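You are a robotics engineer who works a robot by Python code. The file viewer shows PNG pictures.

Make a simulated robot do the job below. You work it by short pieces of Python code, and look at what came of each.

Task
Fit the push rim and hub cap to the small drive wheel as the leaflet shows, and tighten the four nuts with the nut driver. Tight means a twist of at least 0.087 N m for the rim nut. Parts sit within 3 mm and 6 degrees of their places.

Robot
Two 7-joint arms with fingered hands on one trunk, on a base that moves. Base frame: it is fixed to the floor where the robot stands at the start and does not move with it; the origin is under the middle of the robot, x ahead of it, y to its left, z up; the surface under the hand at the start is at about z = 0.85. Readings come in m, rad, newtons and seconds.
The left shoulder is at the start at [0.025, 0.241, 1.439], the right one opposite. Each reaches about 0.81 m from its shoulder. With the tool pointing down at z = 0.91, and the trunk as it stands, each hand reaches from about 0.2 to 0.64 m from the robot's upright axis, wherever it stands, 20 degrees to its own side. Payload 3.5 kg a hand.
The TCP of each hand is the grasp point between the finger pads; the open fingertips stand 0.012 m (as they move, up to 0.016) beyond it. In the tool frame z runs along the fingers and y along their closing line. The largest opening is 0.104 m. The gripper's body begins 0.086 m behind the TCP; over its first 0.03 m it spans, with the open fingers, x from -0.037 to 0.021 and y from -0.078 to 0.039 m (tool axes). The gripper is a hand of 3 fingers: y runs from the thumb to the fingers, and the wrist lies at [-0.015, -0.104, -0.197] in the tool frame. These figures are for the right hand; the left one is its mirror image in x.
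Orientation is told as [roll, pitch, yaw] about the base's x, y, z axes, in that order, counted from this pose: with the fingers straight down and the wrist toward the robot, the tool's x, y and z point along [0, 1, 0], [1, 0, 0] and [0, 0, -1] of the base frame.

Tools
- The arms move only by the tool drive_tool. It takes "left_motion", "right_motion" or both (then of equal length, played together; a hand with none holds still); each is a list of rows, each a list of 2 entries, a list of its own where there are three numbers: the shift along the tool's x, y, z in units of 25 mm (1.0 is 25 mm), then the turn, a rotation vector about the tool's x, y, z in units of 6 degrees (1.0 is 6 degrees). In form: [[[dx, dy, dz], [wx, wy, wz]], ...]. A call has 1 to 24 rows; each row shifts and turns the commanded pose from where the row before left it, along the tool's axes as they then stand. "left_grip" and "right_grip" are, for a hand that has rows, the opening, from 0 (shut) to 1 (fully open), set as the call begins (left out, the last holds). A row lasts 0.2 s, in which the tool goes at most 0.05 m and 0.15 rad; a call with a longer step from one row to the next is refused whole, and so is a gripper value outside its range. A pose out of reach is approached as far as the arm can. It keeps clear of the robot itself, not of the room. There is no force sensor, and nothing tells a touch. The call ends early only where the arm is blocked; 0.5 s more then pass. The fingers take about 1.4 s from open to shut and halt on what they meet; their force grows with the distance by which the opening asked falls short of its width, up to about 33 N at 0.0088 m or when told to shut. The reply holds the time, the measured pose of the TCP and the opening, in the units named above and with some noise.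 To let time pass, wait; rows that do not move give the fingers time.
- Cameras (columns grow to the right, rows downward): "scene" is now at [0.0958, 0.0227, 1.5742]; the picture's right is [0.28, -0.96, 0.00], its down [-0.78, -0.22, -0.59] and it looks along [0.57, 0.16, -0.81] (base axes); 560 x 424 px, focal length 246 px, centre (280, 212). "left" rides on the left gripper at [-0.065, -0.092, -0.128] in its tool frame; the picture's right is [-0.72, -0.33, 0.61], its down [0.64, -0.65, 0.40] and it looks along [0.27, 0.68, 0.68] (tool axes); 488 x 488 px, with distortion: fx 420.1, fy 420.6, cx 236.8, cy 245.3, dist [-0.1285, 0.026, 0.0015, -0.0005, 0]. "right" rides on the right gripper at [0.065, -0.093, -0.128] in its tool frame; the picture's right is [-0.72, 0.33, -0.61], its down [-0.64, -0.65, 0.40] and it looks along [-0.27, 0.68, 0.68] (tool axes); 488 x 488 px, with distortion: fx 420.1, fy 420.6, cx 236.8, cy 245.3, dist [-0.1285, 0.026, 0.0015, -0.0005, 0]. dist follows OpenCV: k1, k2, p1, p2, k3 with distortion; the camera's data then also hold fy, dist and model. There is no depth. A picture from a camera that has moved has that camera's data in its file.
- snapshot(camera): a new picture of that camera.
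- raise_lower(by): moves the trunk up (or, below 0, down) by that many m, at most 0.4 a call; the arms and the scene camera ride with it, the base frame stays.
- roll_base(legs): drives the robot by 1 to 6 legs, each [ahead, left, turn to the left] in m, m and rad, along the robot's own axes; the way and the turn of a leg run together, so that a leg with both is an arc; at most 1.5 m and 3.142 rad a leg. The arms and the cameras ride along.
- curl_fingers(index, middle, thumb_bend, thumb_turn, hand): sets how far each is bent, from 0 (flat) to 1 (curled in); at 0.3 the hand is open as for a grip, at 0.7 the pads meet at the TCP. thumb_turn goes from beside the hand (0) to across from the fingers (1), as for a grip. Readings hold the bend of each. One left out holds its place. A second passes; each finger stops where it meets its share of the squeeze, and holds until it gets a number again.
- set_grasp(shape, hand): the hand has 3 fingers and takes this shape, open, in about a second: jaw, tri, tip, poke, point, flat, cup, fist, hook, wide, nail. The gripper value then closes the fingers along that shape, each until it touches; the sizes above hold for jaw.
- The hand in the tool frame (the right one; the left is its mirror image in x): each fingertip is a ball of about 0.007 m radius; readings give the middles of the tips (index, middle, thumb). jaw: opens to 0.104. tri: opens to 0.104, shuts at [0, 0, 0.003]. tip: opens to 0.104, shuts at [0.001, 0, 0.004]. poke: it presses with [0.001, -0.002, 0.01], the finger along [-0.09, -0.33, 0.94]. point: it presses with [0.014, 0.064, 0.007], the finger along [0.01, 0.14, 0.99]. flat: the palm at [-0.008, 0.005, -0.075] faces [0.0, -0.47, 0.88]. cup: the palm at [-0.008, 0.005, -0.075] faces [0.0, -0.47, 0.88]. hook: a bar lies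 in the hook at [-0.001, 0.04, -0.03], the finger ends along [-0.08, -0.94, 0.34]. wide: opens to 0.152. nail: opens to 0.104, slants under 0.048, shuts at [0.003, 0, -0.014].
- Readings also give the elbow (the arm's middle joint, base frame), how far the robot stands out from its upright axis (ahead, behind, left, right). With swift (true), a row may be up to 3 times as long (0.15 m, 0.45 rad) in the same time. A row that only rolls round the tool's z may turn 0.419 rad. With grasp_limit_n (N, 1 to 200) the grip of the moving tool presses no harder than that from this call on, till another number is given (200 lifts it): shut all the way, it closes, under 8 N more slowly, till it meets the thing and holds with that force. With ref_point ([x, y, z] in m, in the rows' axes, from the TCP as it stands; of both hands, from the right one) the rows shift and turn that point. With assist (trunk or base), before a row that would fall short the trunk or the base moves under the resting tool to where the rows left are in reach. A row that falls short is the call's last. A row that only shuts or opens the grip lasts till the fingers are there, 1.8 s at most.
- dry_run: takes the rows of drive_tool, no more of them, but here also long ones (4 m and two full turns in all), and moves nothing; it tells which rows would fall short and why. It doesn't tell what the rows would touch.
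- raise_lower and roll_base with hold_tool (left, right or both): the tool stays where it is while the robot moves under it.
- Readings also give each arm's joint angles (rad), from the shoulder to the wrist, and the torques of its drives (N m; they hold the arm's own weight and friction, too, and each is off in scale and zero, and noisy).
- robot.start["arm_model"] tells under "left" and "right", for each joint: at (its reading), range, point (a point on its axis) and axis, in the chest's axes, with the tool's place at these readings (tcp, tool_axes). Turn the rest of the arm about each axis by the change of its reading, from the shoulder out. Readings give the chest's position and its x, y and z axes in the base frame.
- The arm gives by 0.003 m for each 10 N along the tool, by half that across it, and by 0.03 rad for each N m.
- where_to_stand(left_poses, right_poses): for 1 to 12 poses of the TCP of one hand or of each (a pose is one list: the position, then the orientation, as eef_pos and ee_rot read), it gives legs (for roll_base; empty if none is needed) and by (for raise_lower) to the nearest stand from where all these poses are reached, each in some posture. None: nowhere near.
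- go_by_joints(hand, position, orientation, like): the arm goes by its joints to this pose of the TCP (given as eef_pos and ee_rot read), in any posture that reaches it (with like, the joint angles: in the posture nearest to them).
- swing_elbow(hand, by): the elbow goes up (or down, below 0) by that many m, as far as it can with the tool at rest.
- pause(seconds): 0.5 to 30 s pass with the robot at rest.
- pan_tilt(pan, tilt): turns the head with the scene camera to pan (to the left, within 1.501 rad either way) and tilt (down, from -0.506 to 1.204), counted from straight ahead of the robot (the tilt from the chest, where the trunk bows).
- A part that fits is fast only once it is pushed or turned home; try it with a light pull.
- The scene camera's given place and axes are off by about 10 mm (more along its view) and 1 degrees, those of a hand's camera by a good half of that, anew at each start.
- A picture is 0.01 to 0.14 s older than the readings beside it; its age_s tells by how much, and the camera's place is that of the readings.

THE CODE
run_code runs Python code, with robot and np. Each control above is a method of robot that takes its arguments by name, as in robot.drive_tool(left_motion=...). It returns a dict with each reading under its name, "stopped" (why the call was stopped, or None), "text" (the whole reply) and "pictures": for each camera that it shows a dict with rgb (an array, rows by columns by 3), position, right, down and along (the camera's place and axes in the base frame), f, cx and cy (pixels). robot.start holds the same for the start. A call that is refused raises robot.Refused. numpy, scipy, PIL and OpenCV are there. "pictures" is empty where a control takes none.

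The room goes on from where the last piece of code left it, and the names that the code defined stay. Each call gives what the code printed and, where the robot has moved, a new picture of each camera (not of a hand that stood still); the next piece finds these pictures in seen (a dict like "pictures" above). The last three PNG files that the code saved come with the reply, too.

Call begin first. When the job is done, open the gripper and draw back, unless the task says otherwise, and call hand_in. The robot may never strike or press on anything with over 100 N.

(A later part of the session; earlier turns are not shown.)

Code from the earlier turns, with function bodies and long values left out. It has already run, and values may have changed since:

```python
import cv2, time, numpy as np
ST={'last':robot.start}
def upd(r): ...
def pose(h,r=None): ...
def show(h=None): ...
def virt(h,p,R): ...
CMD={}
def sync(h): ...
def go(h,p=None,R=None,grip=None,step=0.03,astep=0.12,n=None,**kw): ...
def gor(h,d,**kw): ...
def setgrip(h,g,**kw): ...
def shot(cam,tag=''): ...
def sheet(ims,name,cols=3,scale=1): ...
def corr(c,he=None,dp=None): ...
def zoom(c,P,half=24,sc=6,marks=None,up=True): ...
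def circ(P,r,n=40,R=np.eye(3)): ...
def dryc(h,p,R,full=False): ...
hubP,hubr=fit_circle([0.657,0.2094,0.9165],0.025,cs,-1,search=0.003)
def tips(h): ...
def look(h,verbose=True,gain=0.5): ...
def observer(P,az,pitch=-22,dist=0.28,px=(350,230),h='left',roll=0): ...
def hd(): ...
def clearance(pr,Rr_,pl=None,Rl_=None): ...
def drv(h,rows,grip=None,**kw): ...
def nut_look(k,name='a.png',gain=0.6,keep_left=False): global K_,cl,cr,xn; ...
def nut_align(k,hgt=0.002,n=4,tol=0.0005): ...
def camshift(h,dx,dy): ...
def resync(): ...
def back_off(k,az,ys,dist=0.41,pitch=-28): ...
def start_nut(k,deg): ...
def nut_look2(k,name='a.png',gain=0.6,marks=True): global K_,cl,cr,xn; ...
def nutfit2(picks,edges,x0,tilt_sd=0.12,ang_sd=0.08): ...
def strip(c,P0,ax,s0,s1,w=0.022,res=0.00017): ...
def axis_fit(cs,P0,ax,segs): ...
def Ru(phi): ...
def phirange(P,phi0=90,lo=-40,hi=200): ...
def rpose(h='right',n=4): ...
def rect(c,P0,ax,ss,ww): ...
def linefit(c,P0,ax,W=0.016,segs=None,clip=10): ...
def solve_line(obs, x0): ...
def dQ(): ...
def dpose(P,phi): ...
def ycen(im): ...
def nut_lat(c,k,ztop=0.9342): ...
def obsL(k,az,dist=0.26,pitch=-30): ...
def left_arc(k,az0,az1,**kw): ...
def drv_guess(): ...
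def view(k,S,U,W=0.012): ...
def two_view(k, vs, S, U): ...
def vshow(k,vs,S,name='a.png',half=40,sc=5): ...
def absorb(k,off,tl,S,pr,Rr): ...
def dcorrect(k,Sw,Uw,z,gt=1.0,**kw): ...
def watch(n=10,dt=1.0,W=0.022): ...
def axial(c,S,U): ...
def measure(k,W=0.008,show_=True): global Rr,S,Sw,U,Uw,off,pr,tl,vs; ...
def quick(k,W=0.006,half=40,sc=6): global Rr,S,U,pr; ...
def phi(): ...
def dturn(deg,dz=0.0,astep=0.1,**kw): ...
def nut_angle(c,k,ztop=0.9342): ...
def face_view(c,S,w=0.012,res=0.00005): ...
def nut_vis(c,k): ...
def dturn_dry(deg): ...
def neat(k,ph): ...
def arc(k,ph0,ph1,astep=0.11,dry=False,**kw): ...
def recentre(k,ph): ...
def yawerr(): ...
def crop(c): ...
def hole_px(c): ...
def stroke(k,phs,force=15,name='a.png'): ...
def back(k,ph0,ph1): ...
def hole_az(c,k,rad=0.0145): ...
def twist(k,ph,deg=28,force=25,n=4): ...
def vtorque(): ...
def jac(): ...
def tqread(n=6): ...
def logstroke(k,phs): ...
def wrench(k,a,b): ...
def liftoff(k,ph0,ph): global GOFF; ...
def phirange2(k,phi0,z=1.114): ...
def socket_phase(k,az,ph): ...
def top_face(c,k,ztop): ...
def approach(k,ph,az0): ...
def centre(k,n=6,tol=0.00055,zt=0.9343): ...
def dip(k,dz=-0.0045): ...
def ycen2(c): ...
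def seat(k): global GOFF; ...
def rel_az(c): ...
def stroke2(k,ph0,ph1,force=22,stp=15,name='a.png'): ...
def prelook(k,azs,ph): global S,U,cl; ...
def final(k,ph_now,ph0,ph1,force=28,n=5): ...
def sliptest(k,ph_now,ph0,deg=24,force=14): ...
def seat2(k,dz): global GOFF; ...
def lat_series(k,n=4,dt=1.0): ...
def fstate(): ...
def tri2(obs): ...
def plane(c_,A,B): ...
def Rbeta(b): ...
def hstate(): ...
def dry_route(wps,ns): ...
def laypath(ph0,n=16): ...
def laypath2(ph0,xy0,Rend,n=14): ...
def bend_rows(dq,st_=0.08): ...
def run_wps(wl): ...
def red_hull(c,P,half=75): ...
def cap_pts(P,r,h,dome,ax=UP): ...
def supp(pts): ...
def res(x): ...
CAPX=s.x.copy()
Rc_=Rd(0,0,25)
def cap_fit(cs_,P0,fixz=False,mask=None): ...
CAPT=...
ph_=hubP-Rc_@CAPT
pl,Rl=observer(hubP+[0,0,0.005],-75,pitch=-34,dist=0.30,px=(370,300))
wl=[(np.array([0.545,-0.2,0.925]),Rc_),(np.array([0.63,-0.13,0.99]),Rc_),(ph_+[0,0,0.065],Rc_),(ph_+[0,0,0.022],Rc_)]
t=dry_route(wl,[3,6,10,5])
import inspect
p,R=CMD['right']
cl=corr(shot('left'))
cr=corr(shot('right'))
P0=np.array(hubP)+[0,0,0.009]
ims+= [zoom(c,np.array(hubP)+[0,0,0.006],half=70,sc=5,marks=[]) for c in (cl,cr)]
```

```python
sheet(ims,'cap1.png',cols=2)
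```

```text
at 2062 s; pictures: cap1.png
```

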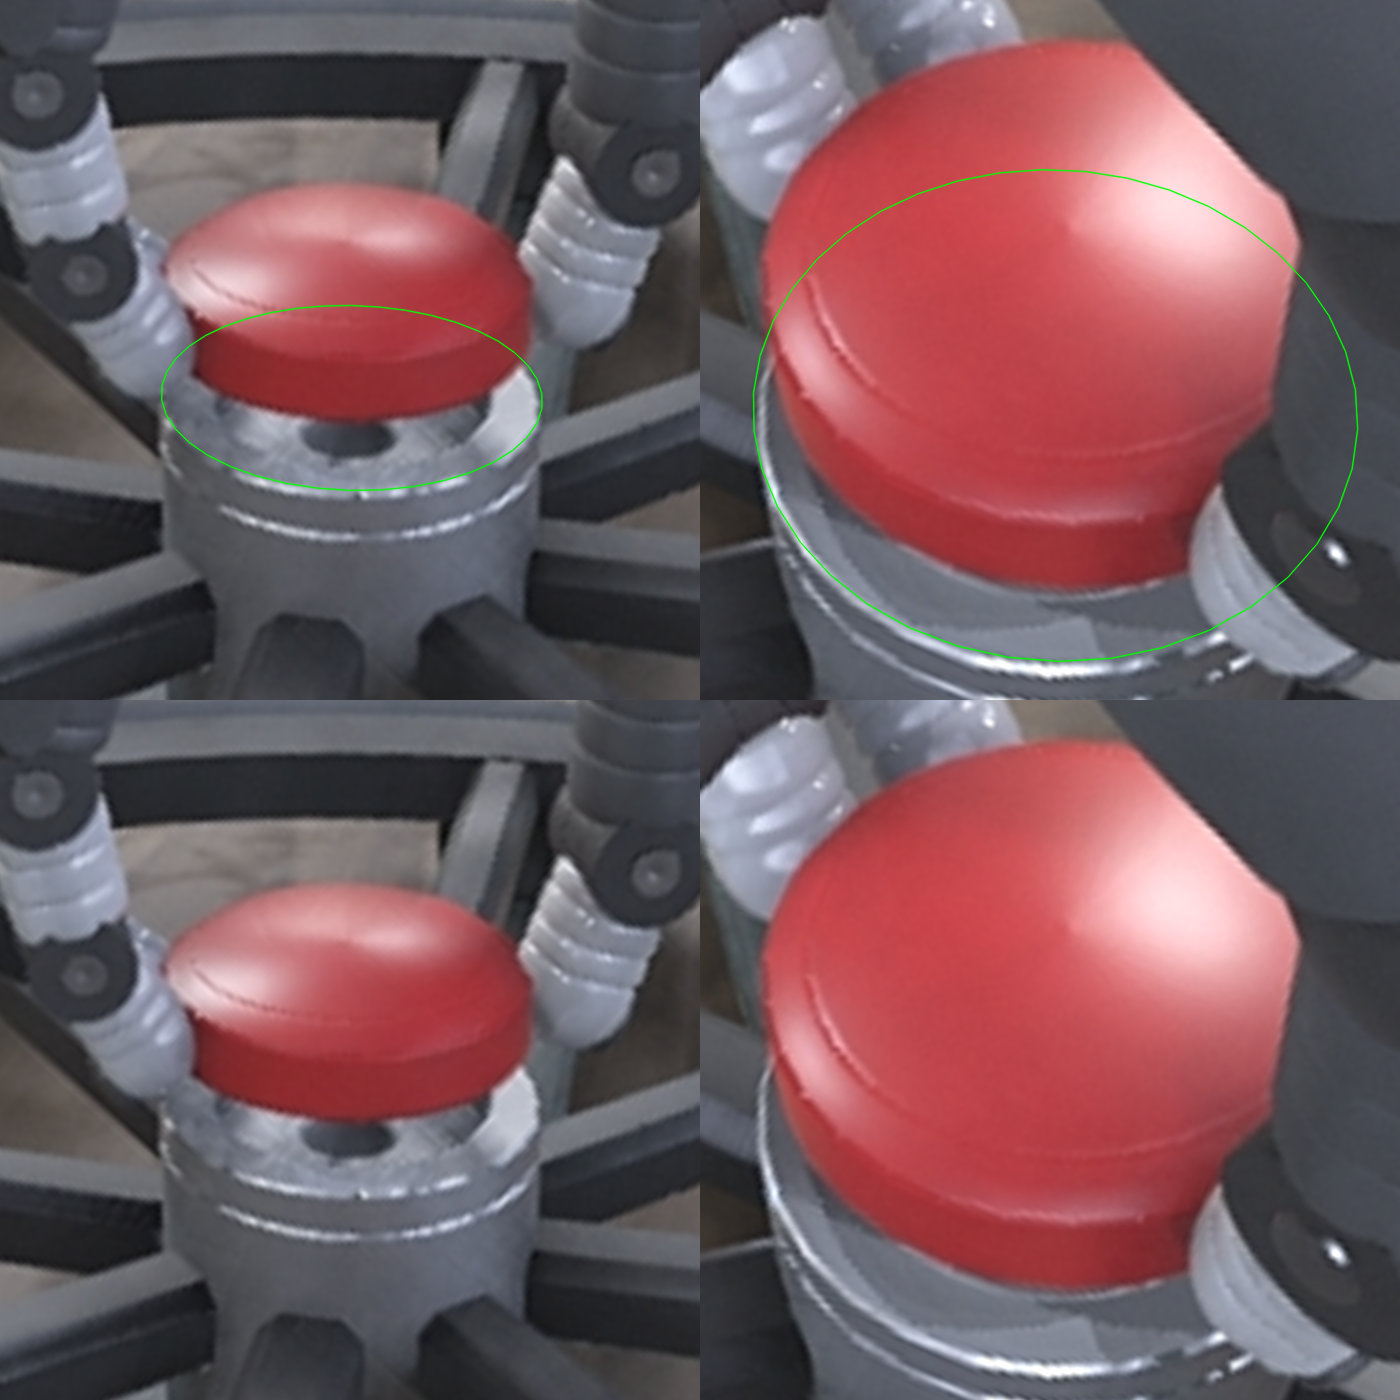

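```python
p,R=CMD['right']
go('right',np.array([p[0]-0.0003,p[1]+0.001,p[2]-0.001]),R,step=0.005)
def capview(name,half=70):
    cl=corr(shot('left')); cr=corr(shot('right'))
    try: print('fit',cap_fit([cl,cr],np.array(hubP)+[0,0,0.003]))
    except Exception as e: print(e)
    ims=[zoom(c,np.array(hubP)+[0,0,0.006],half=half,sc=5,marks=[]) for c in (cl,cr)]
    sheet(ims,name,cols=2); return cl,cr
show(); capview('cap2.png')
p,R=CMD['right']
go('right',np.array([p[0],p[1],p[2]-0.006]),R,step=0.002)
show(); print(CMD['right'][0]); capview('cap3.png')
```

```text
left p [0.664  0.3307 1.0027] rpy [ -0.2 -34.1 -79.9] gap 0.0 q [1.529, 0.759, -2.122, 0.855, 0.129, 1.34, 1.093] t 2062.5
right p [0.6583 0.2112 0.9311] rpy [-0.1  0.  25. ] gap 0.0433 q [1.271, -0.134, -1.602, 1.183, 0.62, -1.154, 1.183] t 2062.5
fit (array([0.6574, 0.2106, 0.9226]), np.float64(0.4862255822318957))
left p [0.6639 0.3308 1.0028] rpy [ -0.2 -34.1 -79.9] gap 0.0 q [1.529, 0.759, -2.122, 0.855, 0.129, 1.34, 1.093] t 2063.7
right p [0.6573 0.2117 0.9262] rpy [-0.1 -0.1 25. ] gap 0.0392 q [1.258, -0.134, -1.607, 1.178, 0.607, -1.143, 1.187] t 2063.7
[0.6563 0.2109 0.9258]
fit (array([0.6571, 0.2099, 0.9157]), np.float64(1.0749851324762005))
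at 2064 s; pictures: scene, right, cap2.png, cap3.png
```

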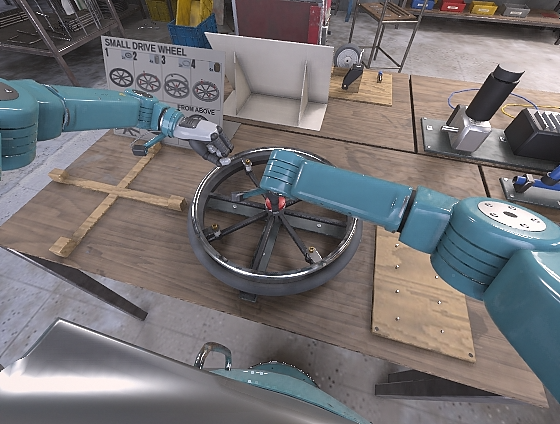

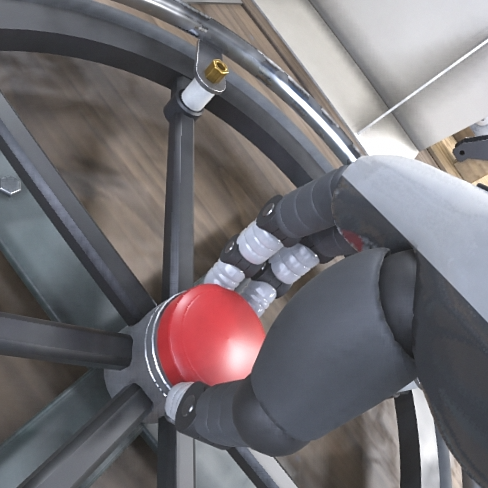

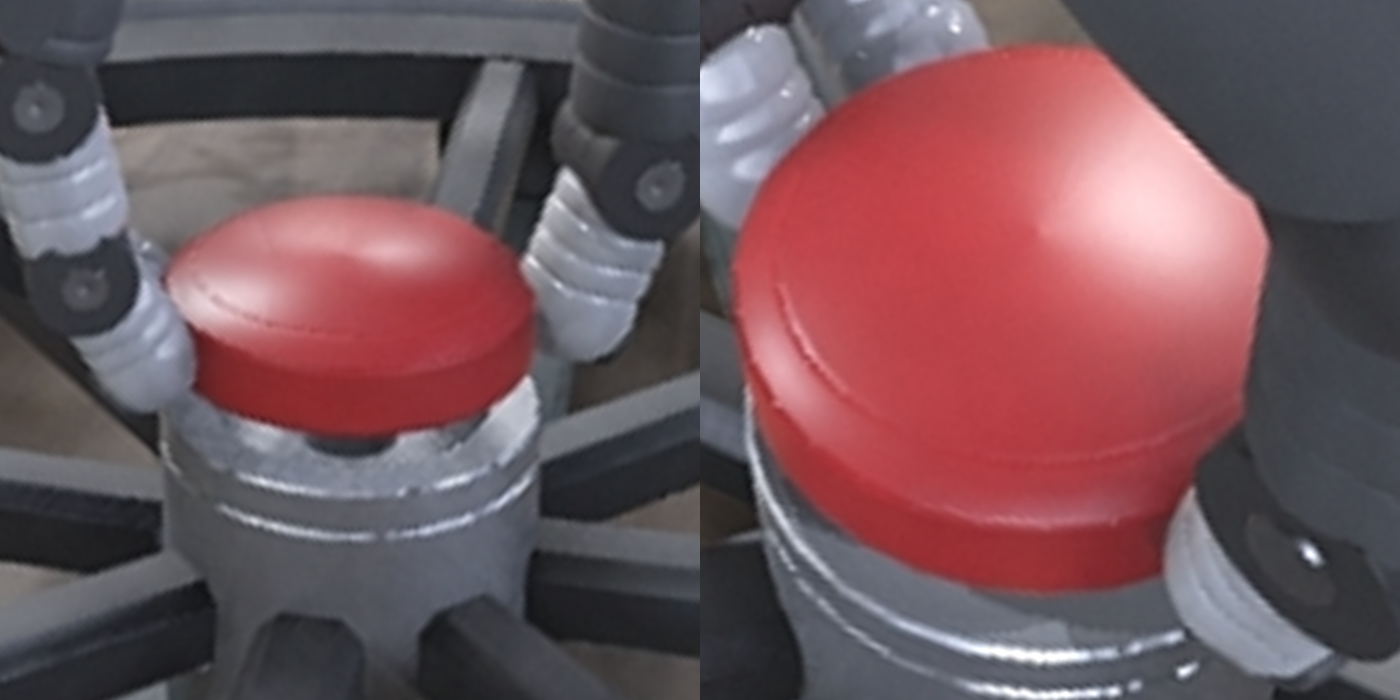

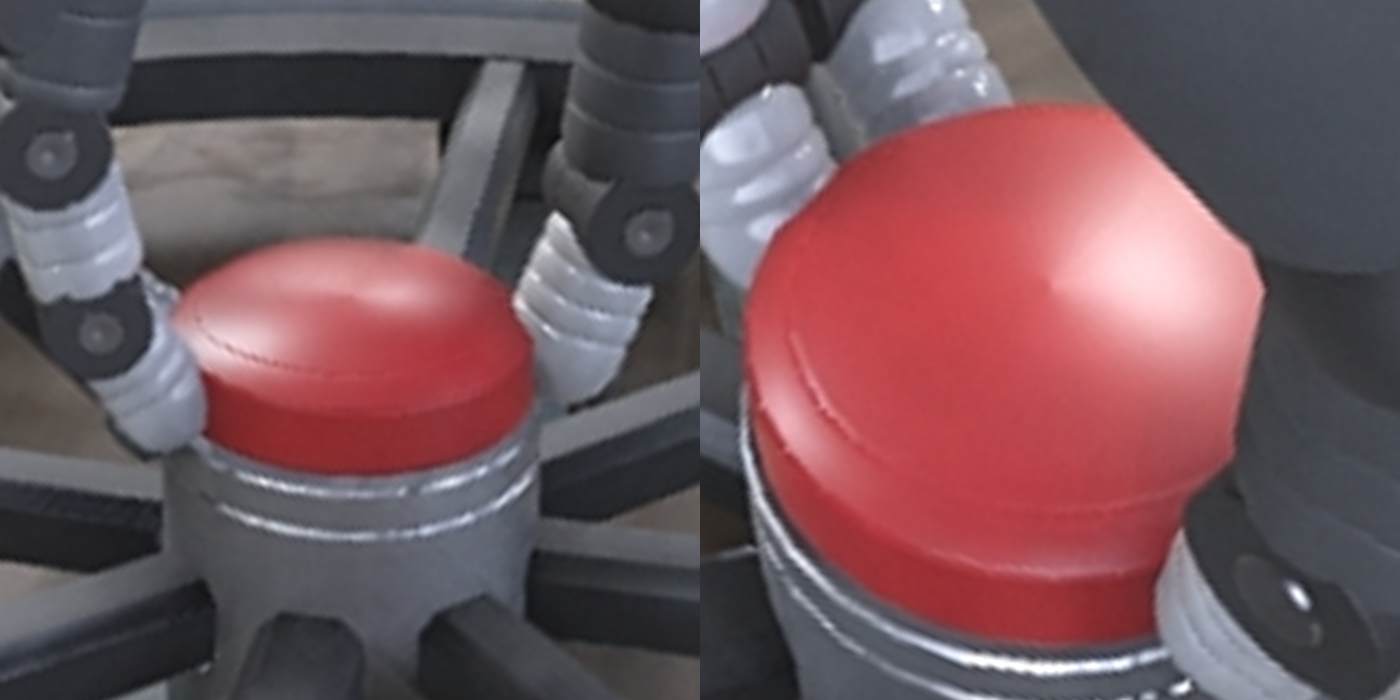

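```python
setgrip('right',0.7)
show()
gor('right',np.array([0,0,0.03]),step=0.01)
show(); cl0,cr0=capview('cap4.png')
```

```text
left p [0.664  0.3307 1.0028] rpy [ -0.2 -34.1 -79.9] gap 0.0 q [1.529, 0.759, -2.122, 0.855, 0.129, 1.34, 1.093] t 2065.1
right p [0.6567 0.2094 0.9238] rpy [-0.2  0.1 25. ] gap 0.0714 q [1.258, -0.134, -1.607, 1.176, 0.609, -1.143, 1.187] t 2065.1
left p [0.664  0.3306 1.0027] rpy [ -0.2 -34.1 -79.9] gap 0.0 q [1.525, 0.757, -2.121, 0.852, 0.129, 1.342, 1.091] t 2066.3
right p [0.6574 0.2105 0.9543] rpy [-0.2  0.  25. ] gap 0.072 q [1.314, -0.122, -1.585, 1.236, 0.654, -1.201, 1.185] t 2066.3
fit (array([0.6568, 0.2096, 0.9146]), np.float64(0.2662054716035982))
at 2066 s; pictures: scene, right, cap4.png
```

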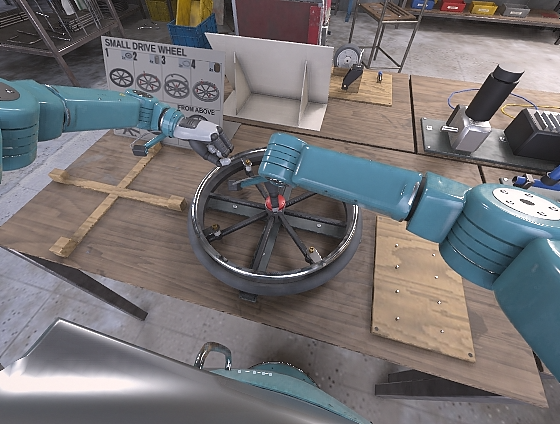

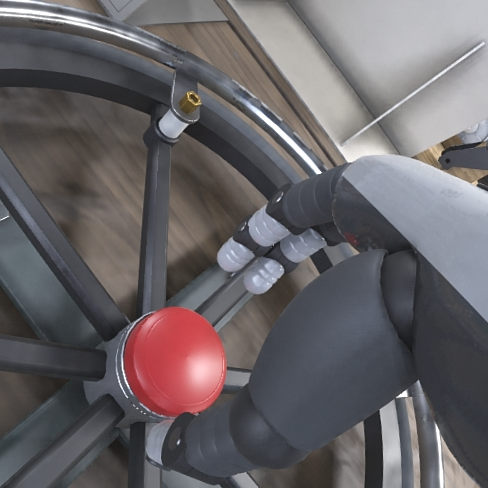

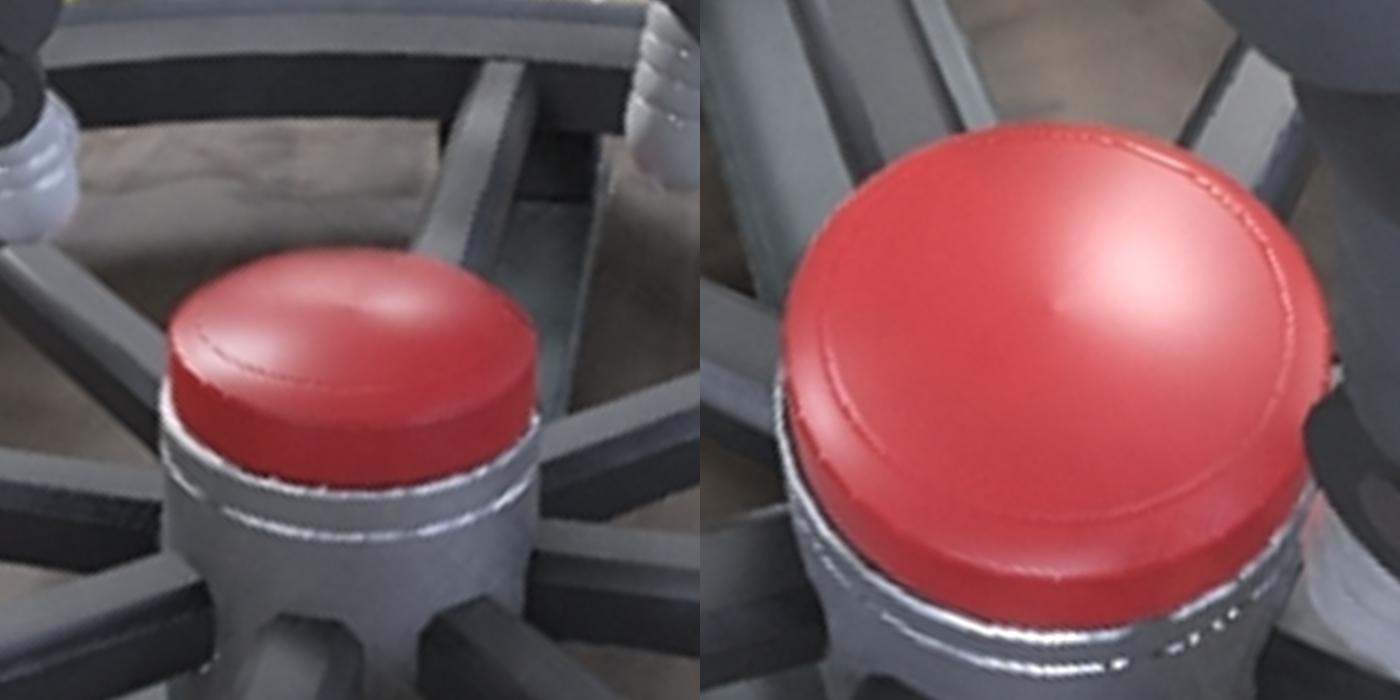

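```python
gor('right',np.array([0,0,0.02]),step=0.02)
r=robot.set_grasp(shape='poke',hand='right'); upd(r); sync('right')
Rk=Rc_
tipT=np.array([0.001,-0.002,0.01])
dome=np.array([0.6568,0.2096,0.9273])
go('right',dome+[0,0,0.006]-Rk@tipT,Rk,step=0.01)
show(); print(tips('right')); 
print({k:v for k,v in ST['last'].items() if 'torq' in k or 'bend' in k})
capview('cap5.png')
```

```text
left p [0.6639 0.3307 1.0027] rpy [ -0.2 -34.1 -79.9] gap 0.0 q [1.531, 0.761, -2.122, 0.857, 0.127, 1.34, 1.093] t 2069.9
right p [0.6577 0.2121 0.9434] rpy [-0.2  0.1 25. ] gap 0.0 q [1.306, -0.127, -1.604, 1.21, 0.651, -1.173, 1.19] t 2069.9
[[ 0.0021  0.0002  0.0032]
 [-0.009  -0.004  -0.0468]
 [ 0.0056 -0.0028 -0.0414]]
{'left_bend': [1.0, 1.0, 0.86, 0.85], 'left_joint torques': [10.4, 0.36, 5.89, -1.62, 0.54, 0.39, 0.15], 'right_bend': [0.71, 0.93, 1.0, 1.0], 'right_joint torques': [11.04, -3.46, 5.11, 0.8, -0.47, 0.41, 0.04]}
fit (array([0.6569, 0.2091, 0.9144]), np.float64(0.30610719353717286))
at 2070 s; pictures: scene, right, cap5.png
```

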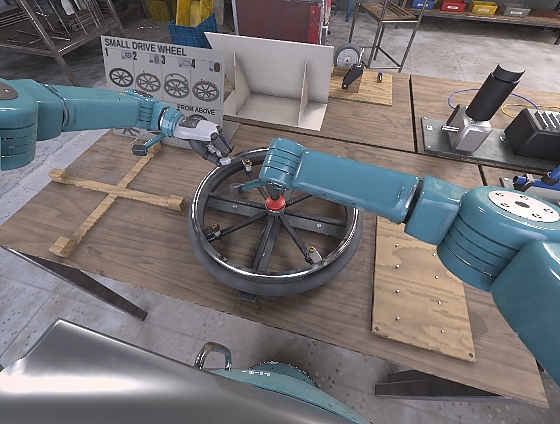

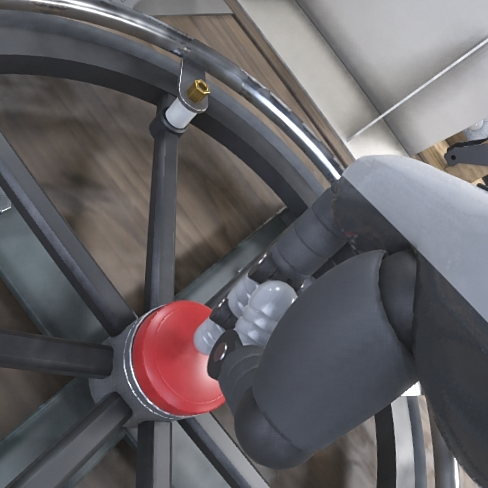

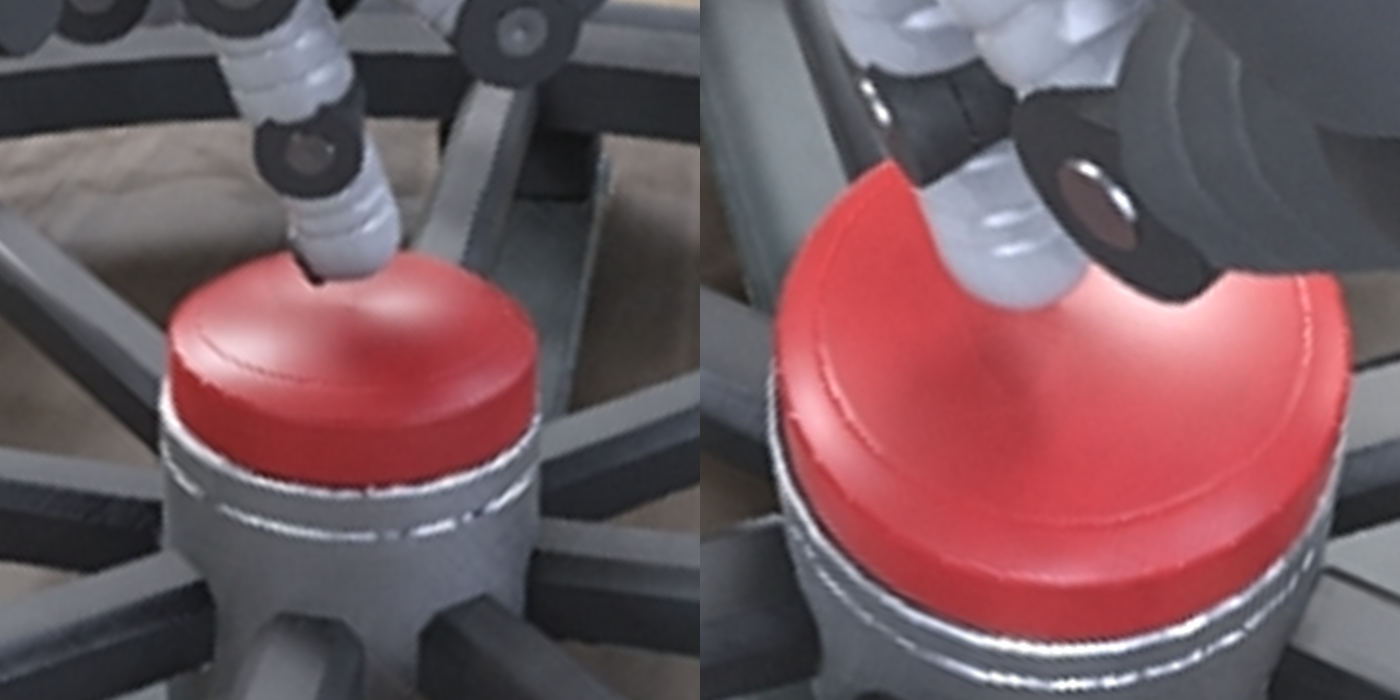

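```python
p0,R0=CMD['right']; p0=p0.copy()
t0=np.array(ST['last']['right_joint torques'])
for d in [0.004,0.006,0.008,0.010,0.012,0.014]:
    go('right',p0+[0,0,-d],R0,step=0.002)
    L=ST['last']; pm,_=pose('right')
    print(d, np.round((pm-(p0+[0,0,-d]))*1000,1), np.round(np.array(L['right_joint torques'])-t0,1), L['right_bend'], np.round(tips('right')[0],4), L['stopped'])
capview('cap6.png')
```

```text
note: pose error right [-0.9352  2.1611  1.1   ] [-0.2505  0.0628 24.9811]
0.004 [-0.9  2.2  1.1] [-0.3  0.3 -0.2  0.2 -0.  -0.   0.1] [0.71, 0.93, 1.0, 1.0] [0.0021 0.0002 0.0032] None
note: pose error right [ 0.2648  1.6611 -0.2   ] [-0.1128 -0.025  24.981 ]
0.006 [ 0.3  1.7 -0.2] [-1.   0.6 -0.9  0.5  0.4 -0.2  0. ] [0.71, 0.93, 1.0, 1.0] [ 0.0017 -0.0017  0.003 ] None
note: pose error right [-1.0352  1.6611  2.7   ] [-0.0376  0.1691 25.0382]
0.008 [-1.   1.7  2.7] [-2.8  0.8 -1.9 -0.1  0.8 -0.5 -0.1] [0.71, 0.93, 1.0, 1.0] [0.002  0.     0.0029] None
note: pose error right [-0.6352  1.8611  4.6   ] [-0.0376  0.1691 25.0382]
0.01 [-0.6  1.9  4.6] [-3.7  0.5 -2.  -0.5  0.8 -0.2 -0.1] [0.71, 0.93, 1.0, 1.0] [0.002  0.     0.0029] None
note: pose error right [0.0648 2.2611 6.6   ] [ 0.1063 -0.2131 24.981 ]
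0.012 [0.1 2.3 6.6] [-6.1  1.4 -3.8 -0.1  1.5 -0.8 -0.1] [0.71, 0.93, 1.0, 1.0] [ 0.0014 -0.0014  0.003 ] None
note: pose error right [0.4648 2.3611 8.2   ] [ 0.2632 -0.1189 25.0958]
0.014 [0.5 2.4 8.2] [-7.2  1.5 -4.4 -1.1  1.4 -0.8 -0.1] [0.71, 0.93, 1.0, 1.0] [ 0.0023 -0.0019  0.003 ] None
fit (array([0.6575, 0.2097, 0.9159]), np.float64(0.500397585597625))
at 2075 s; pictures: scene, right, cap6.png
```

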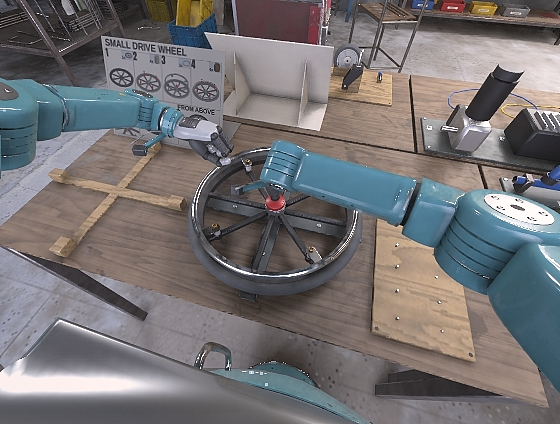

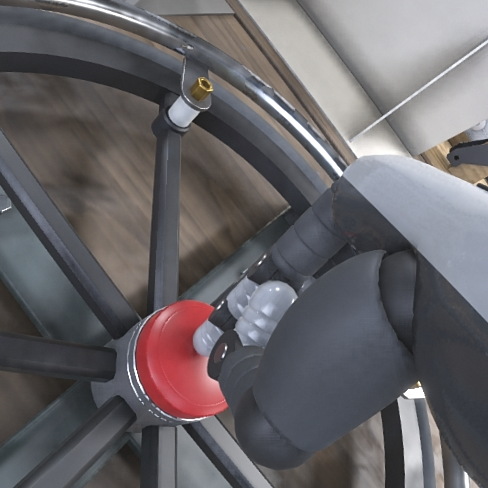

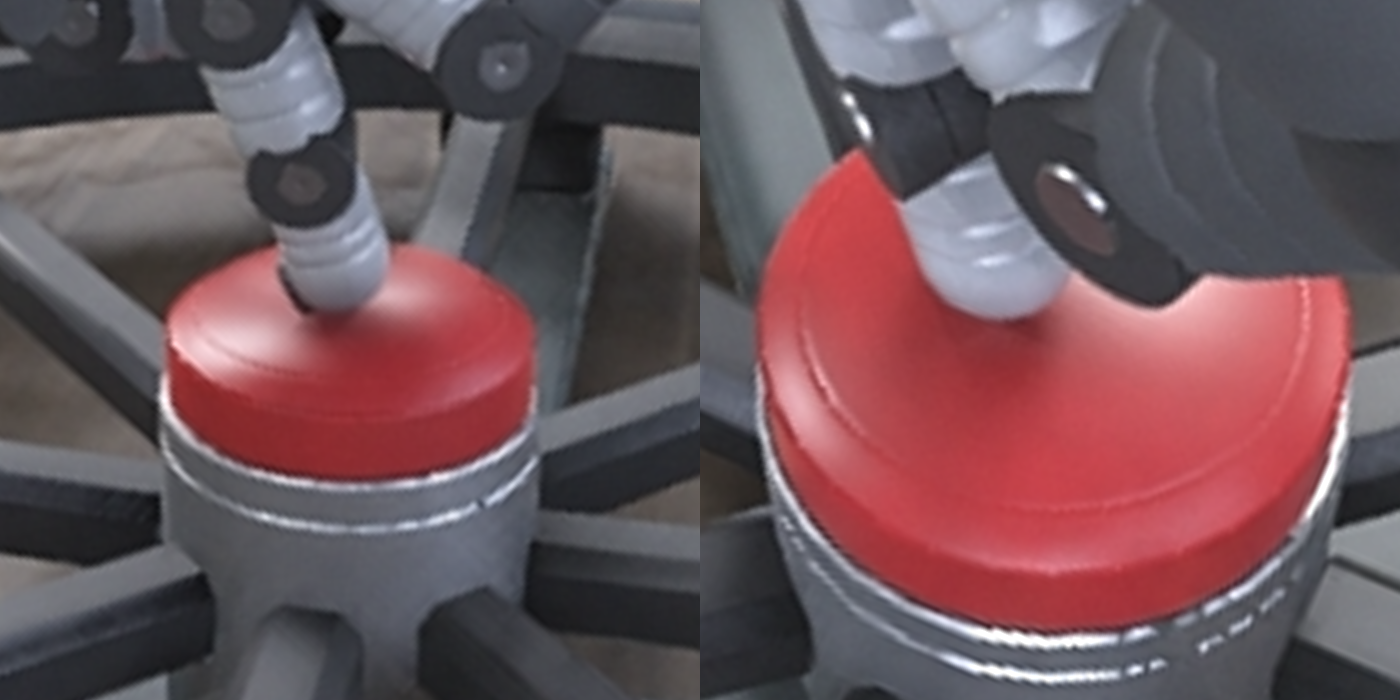

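```python
for d in [0.016,0.018]:
    go('right',p0+[0,0,-d],R0,step=0.002)
    L=ST['last']; pm,_=pose('right')
    print(d, np.round((pm-(p0+[0,0,-d]))*1000,1), np.round(np.array(L['right_joint torques'])-t0,1), L['right_bend'], np.round(tips('right')[0],4), L['stopped'])
upd(robot.pause(seconds=0.6))
capview('cap7.png')
go('right',p0+[0,0,0.0],R0,step=0.004)
go('right',p0+[0,0,0.03],R0,step=0.015)
show(); capview('cap8.png')
```

```text
note: pose error right [ 0.1648  2.2611 10.3   ] [ 0.3823 -0.3883 25.0965]
0.016 [ 0.2  2.3 10.3] [-9.1  2.6 -5.3 -0.9  1.6 -0.9 -0.1] [0.71, 0.93, 1.0, 1.0] [ 0.0017 -0.001   0.0031] None
note: pose error right [ 0.0648  2.2611 12.6   ] [ 0.3948 -0.4447 25.0966]
0.018 [ 0.1  2.3 12.6] [-10.6   3.   -6.5  -1.5   2.1  -1.   -0.2] [0.71, 0.93, 1.0, 1.0] [ 0.0017 -0.001   0.0031] None
fit (array([0.6588, 0.2076, 0.9141]), np.float64(1.43843888021064))
note: pose error right [-1.1352  1.0611  0.3   ] [-0.0874  0.3947 24.9809]
note: pose error right [-1.4352  1.1611  2.3   ] [-0.2002  0.3697 24.9812]
left p [0.6641 0.3311 1.002 ] rpy [ -0.1 -34.1 -79.9] gap 0.0 q [1.536, 0.764, -2.122, 0.864, 0.127, 1.339, 1.094] t 2079.4
right p [0.6576 0.2107 0.9756] rpy [-0.1  0.4 25. ] gap 0.0 q [1.365, -0.115, -1.567, 1.264, 0.707, -1.232, 1.176] t 2079.4
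fit (array([0.6588, 0.2088, 0.9133]), np.float64(0.6809249269026623))
at 2079 s; pictures: scene, right, cap7.png, cap8.png
```

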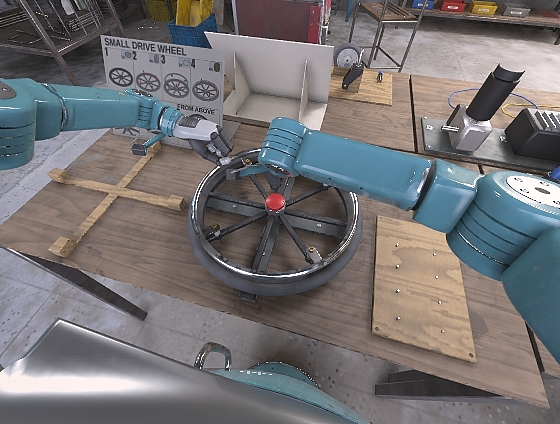

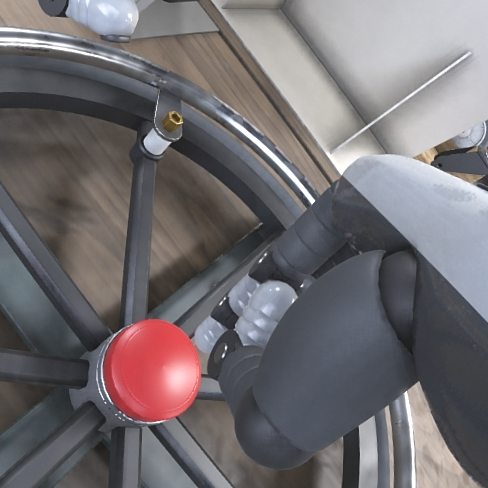

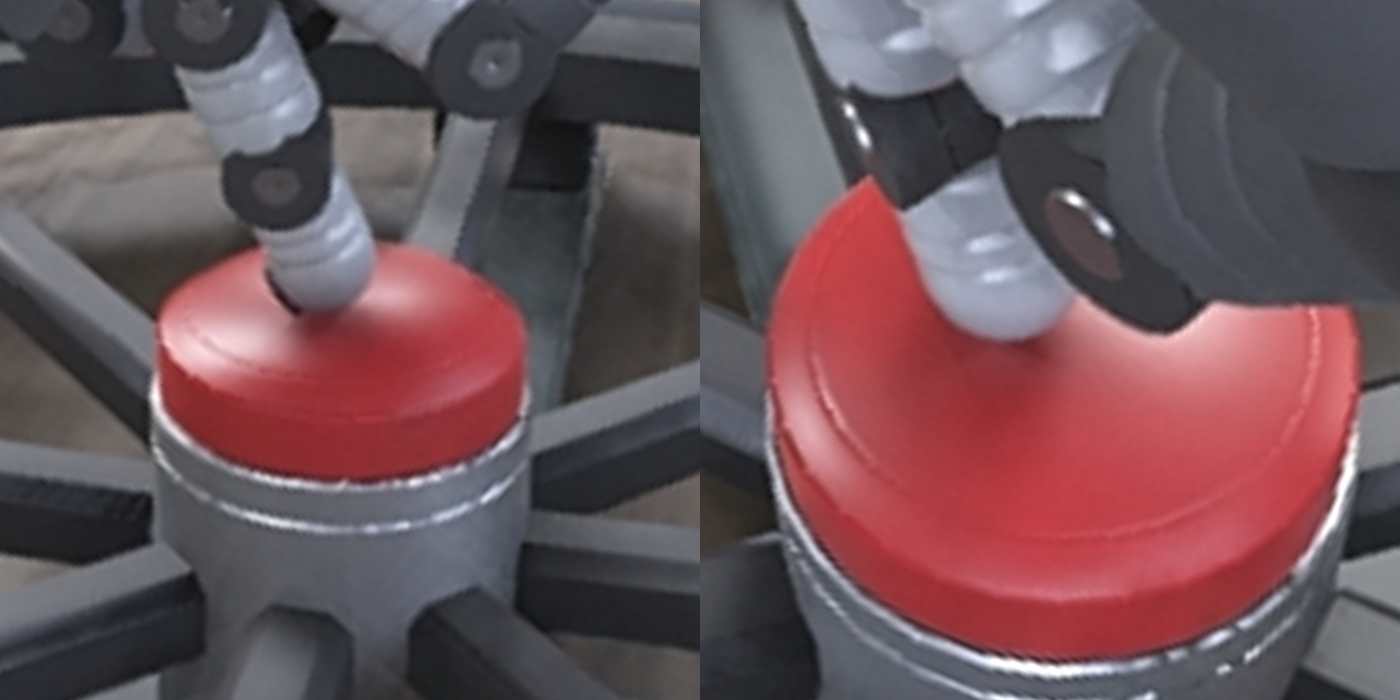

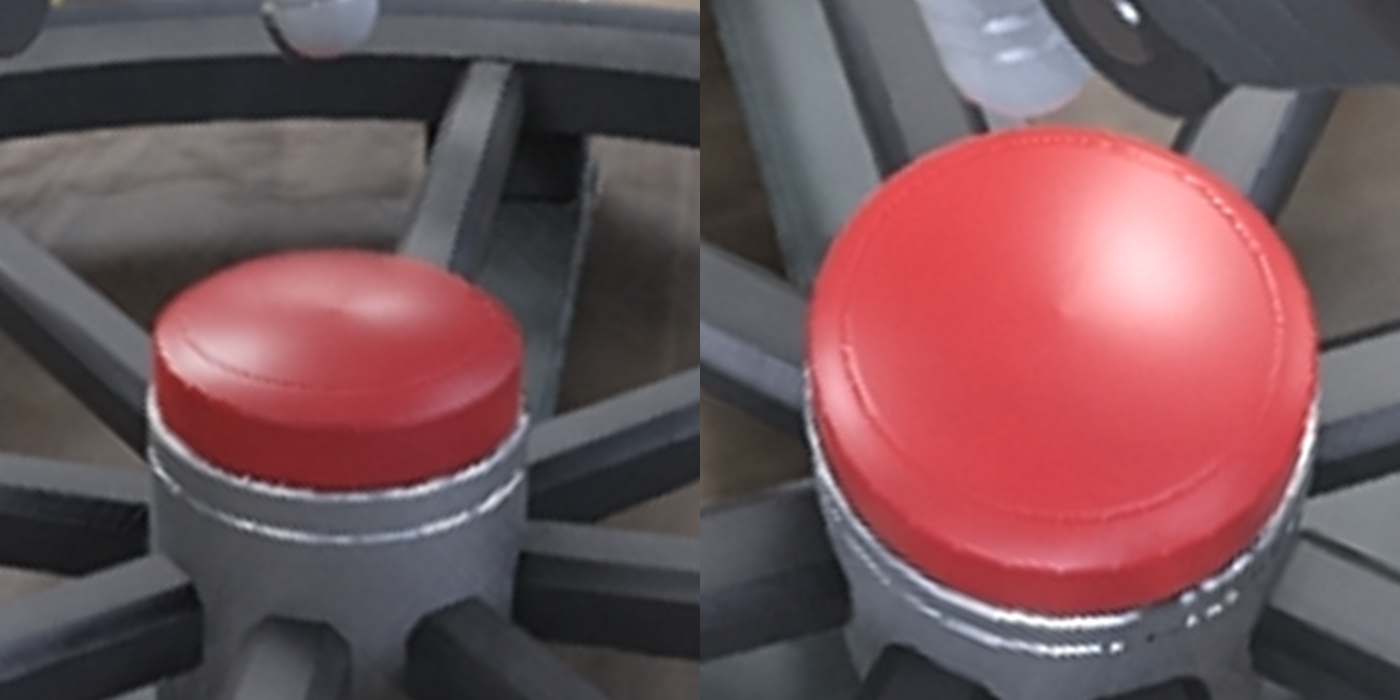

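```python
gor('right',np.array([0,0,0.01]),step=0.02)
r=robot.set_grasp(shape='tri',hand='right'); upd(r); sync('right')
setgrip('right',0.7)
c0=np.array([0.6586,0.2090,0.915])
pg=c0-Rc_@np.array([-0.001,0.0003,0.0091])
go('right',pg+[0,0,0.03],Rc_,step=0.02)
go('right',pg+[0,0,0.001],Rc_,step=0.008)
show(); capview('cap9.png')
```

```text
note: pose error right [-1.5352  1.6611  1.9   ] [-0.0186  0.3508 24.9807]
left p [0.6636 0.3314 1.0026] rpy [ -0.1 -34.1 -79.9] gap 0.0 q [1.529, 0.759, -2.122, 0.857, 0.129, 1.34, 1.093] t 2084.4
right p [0.6572 0.2091 0.9243] rpy [ 0.2  0.1 -0.1] gap 0.0719 q [1.248, -0.29, -1.609, 0.998, 0.559, -1.377, 1.546] t 2084.4
fit (array([0.6589, 0.2093, 0.9136]), np.float64(0.36026284154502264))
at 2084 s; pictures: scene, right, cap9.png
```

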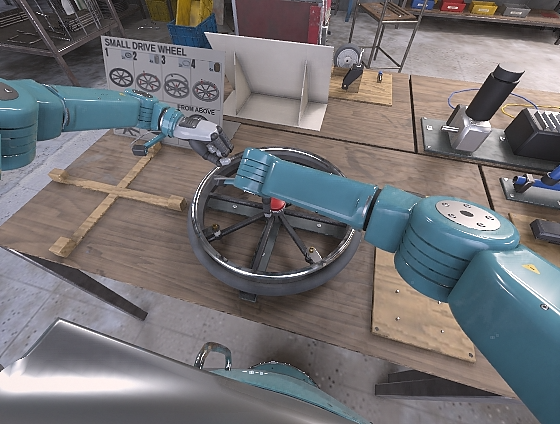

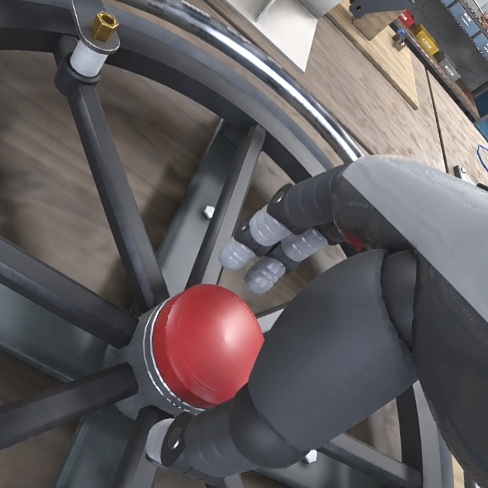

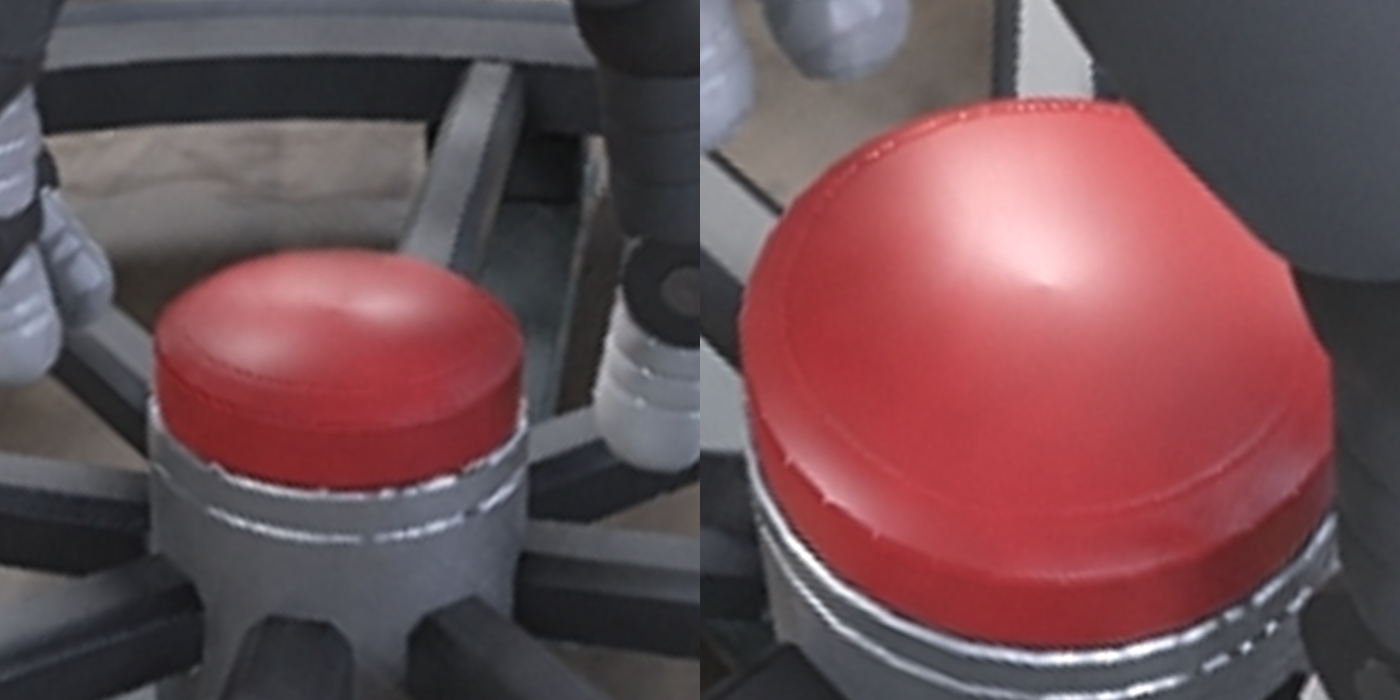

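```python
import types
mine={'p0','t0','p','R','d','L','r','c0','pg','pm','dome','tipT','Rk','cl','cr','ims','P0','f','R0','cl0','cr0','_'}
def names(co):
    import dis
    s={i.argval for i in dis.get_instructions(co) if i.opname in('LOAD_GLOBAL','LOAD_NAME')}
    for c in co.co_consts:
        if isinstance(c,types.CodeType): s|=names(c)
    return s
for k,v in list(globals().items()):
    if isinstance(v,types.FunctionType) and v.__globals__ is globals():
        u=names(v.__code__)&mine
        if u: print(k,u)
R0=np.array([[0,1,0],[1,0,0],[0,0,-1.]])
sync('right'); sync('left'); show(); print(CMD['right'], ST['last']['right_ee_rot'] if 'right_ee_rot' in ST['last'] else ST['last'].keys())
capview('cap9.png')
```

```text
rpy2R {'R0'}
R2rpy {'R0'}
probe {'p0'}
stereo_part {'cl', 'cr'}
first_look {'cl', 'cr'}
showB {'cl', 'cr'}
accept {'cr'}
lat {'cl', 'cr'}
two_looks {'cl', 'cr'}
top_fit {'cl', 'cr'}
rimlook {'cl', 'cr'}
rimfit {'cl', 'cr'}
nut_down {'pg'}
nutfit {'cl', 'cr'}
nutshow {'cl', 'cr'}
nut_accept {'cr'}
nut_look {'cl', 'cr'}
latz {'cl', 'cr'}
nudge {'cr'}
free_look {'cl', 'cr'}
pick_nut {'pg'}
stud_shift {'cl', 'cr'}
nut_on {'cl'}
camshift {'cl', 'cr'}
resync {'cr'}
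nut_look2 {'cl', 'cr'}
nutfit2 {'cl', 'cr'}
prelook {'cl'}
hstate {'ims'}
left p [0.6636 0.3314 1.0026] rpy [ -0.1 -34.1 -79.9] gap 0.0 q [1.529, 0.759, -2.122, 0.857, 0.129, 1.34, 1.093] t 2084.4
right p [0.6572 0.2091 0.9243] rpy [ 0.2  0.1 -0.1] gap 0.0719 q [1.248, -0.29, -1.609, 0.998, 0.559, -1.377, 1.546] t 2084.4
(array([0.6572, 0.2091, 0.9243]), array([[ 0.001,  1.   , -0.002],
       [ 1.   , -0.001,  0.003],
       [ 0.003, -0.002, -1.   ]])) [0.003, 0.002, -0.001]
fit (array([0.6588, 0.2092, 0.9136]), np.float64(0.3693861920868926))
at 2084 s; pictures: cap9.png
```

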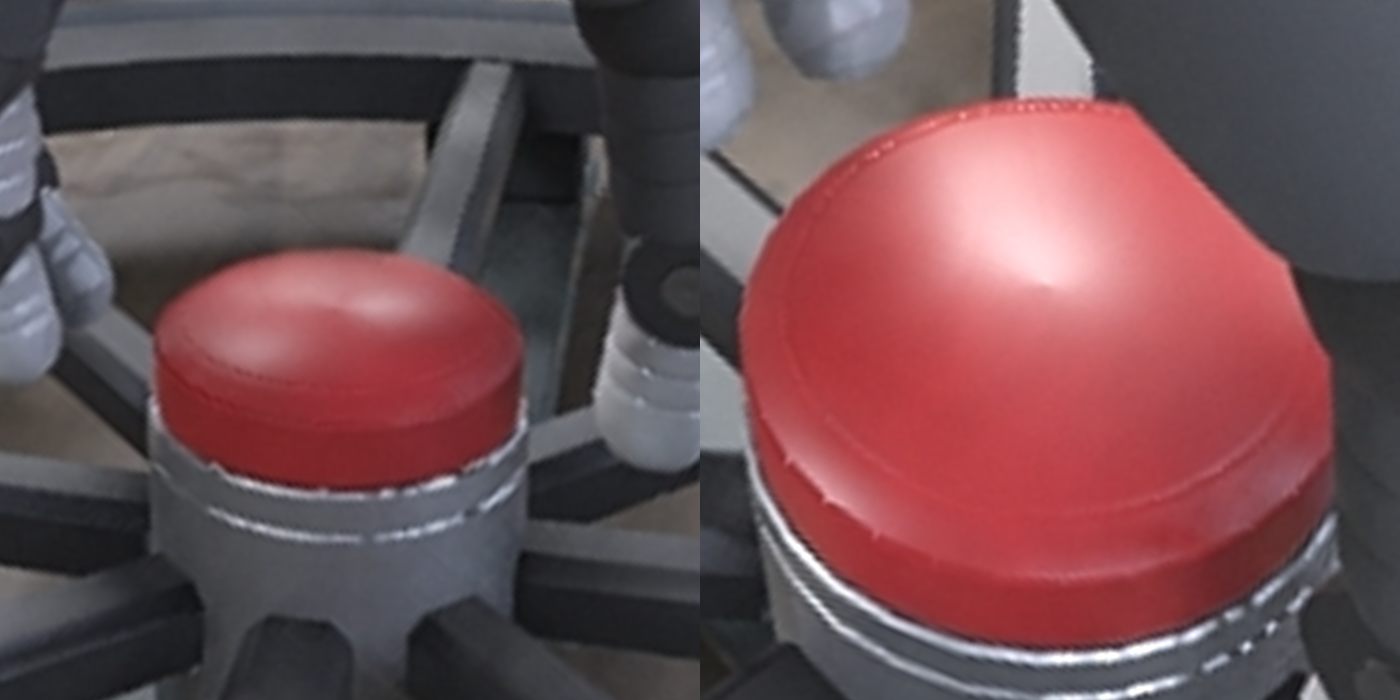

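```python
setgrip('right',0.0,grasp_limit_n=3)
upd(robot.pause(seconds=1.0))
show(); print(np.round(tips('right'),4))
tq0=np.array(ST['last']['right_joint torques'])
ca=corr(shot('left'))
gor('right',np.array([0,0,0.003]),step=0.001)
show(); print(np.round(np.array(ST['last']['right_joint torques'])-tq0,1))
cb=corr(shot('left'))
gor('right',np.array([0,0,0.003]),step=0.001)
show(); print(np.round(np.array(ST['last']['right_joint torques'])-tq0,1))
cc=corr(shot('left'))
sheet([zoom(c,np.array([0.6586,0.209,0.921]),half=60,sc=5,marks=[]) for c in (ca,cb,cc)],'pull.png',cols=3)
```

```text
left p [0.6636 0.3315 1.0027] rpy [ -0.1 -34.1 -79.9] gap 0.0 q [1.529, 0.759, -2.122, 0.857, 0.129, 1.34, 1.093] t 2087.1
right p [0.6574 0.2088 0.9247] rpy [ 0.2  0.1 -0.1] gap 0.0433 q [1.25, -0.29, -1.609, 1.0, 0.559, -1.377, 1.546] t 2087.1
[[ 0.0082  0.0274  0.0043]
 [-0.0087  0.0277  0.0037]
 [-0.0003 -0.0318  0.0027]]
left p [0.6636 0.3315 1.0027] rpy [ -0.1 -34.1 -79.9] gap 0.0 q [1.529, 0.759, -2.122, 0.857, 0.129, 1.34, 1.093] t 2088.1
right p [0.6595 0.2097 0.926 ] rpy [ 0.2  0.2 -0.1] gap 0.0433 q [1.251, -0.291, -1.606, 0.998, 0.56, -1.379, 1.543] t 2088.1
[ 2.3 -0.   1.   0.5 -0.5  0.2  0.1]
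left p [0.6637 0.3317 1.0027] rpy [ -0.1 -34.1 -79.9] gap 0.0 q [1.529, 0.759, -2.122, 0.857, 0.129, 1.34, 1.093] t 2089.1
right p [0.6581 0.2099 0.9285] rpy [ 0.3  0.1 -0.1] gap 0.0432 q [1.255, -0.286, -1.602, 1.009, 0.56, -1.386, 1.545] t 2089.1
[ 2.3  0.8  0.8  0.  -0.5 -0.2  0. ]
at 2089 s; pictures: scene, right, pull.png
```

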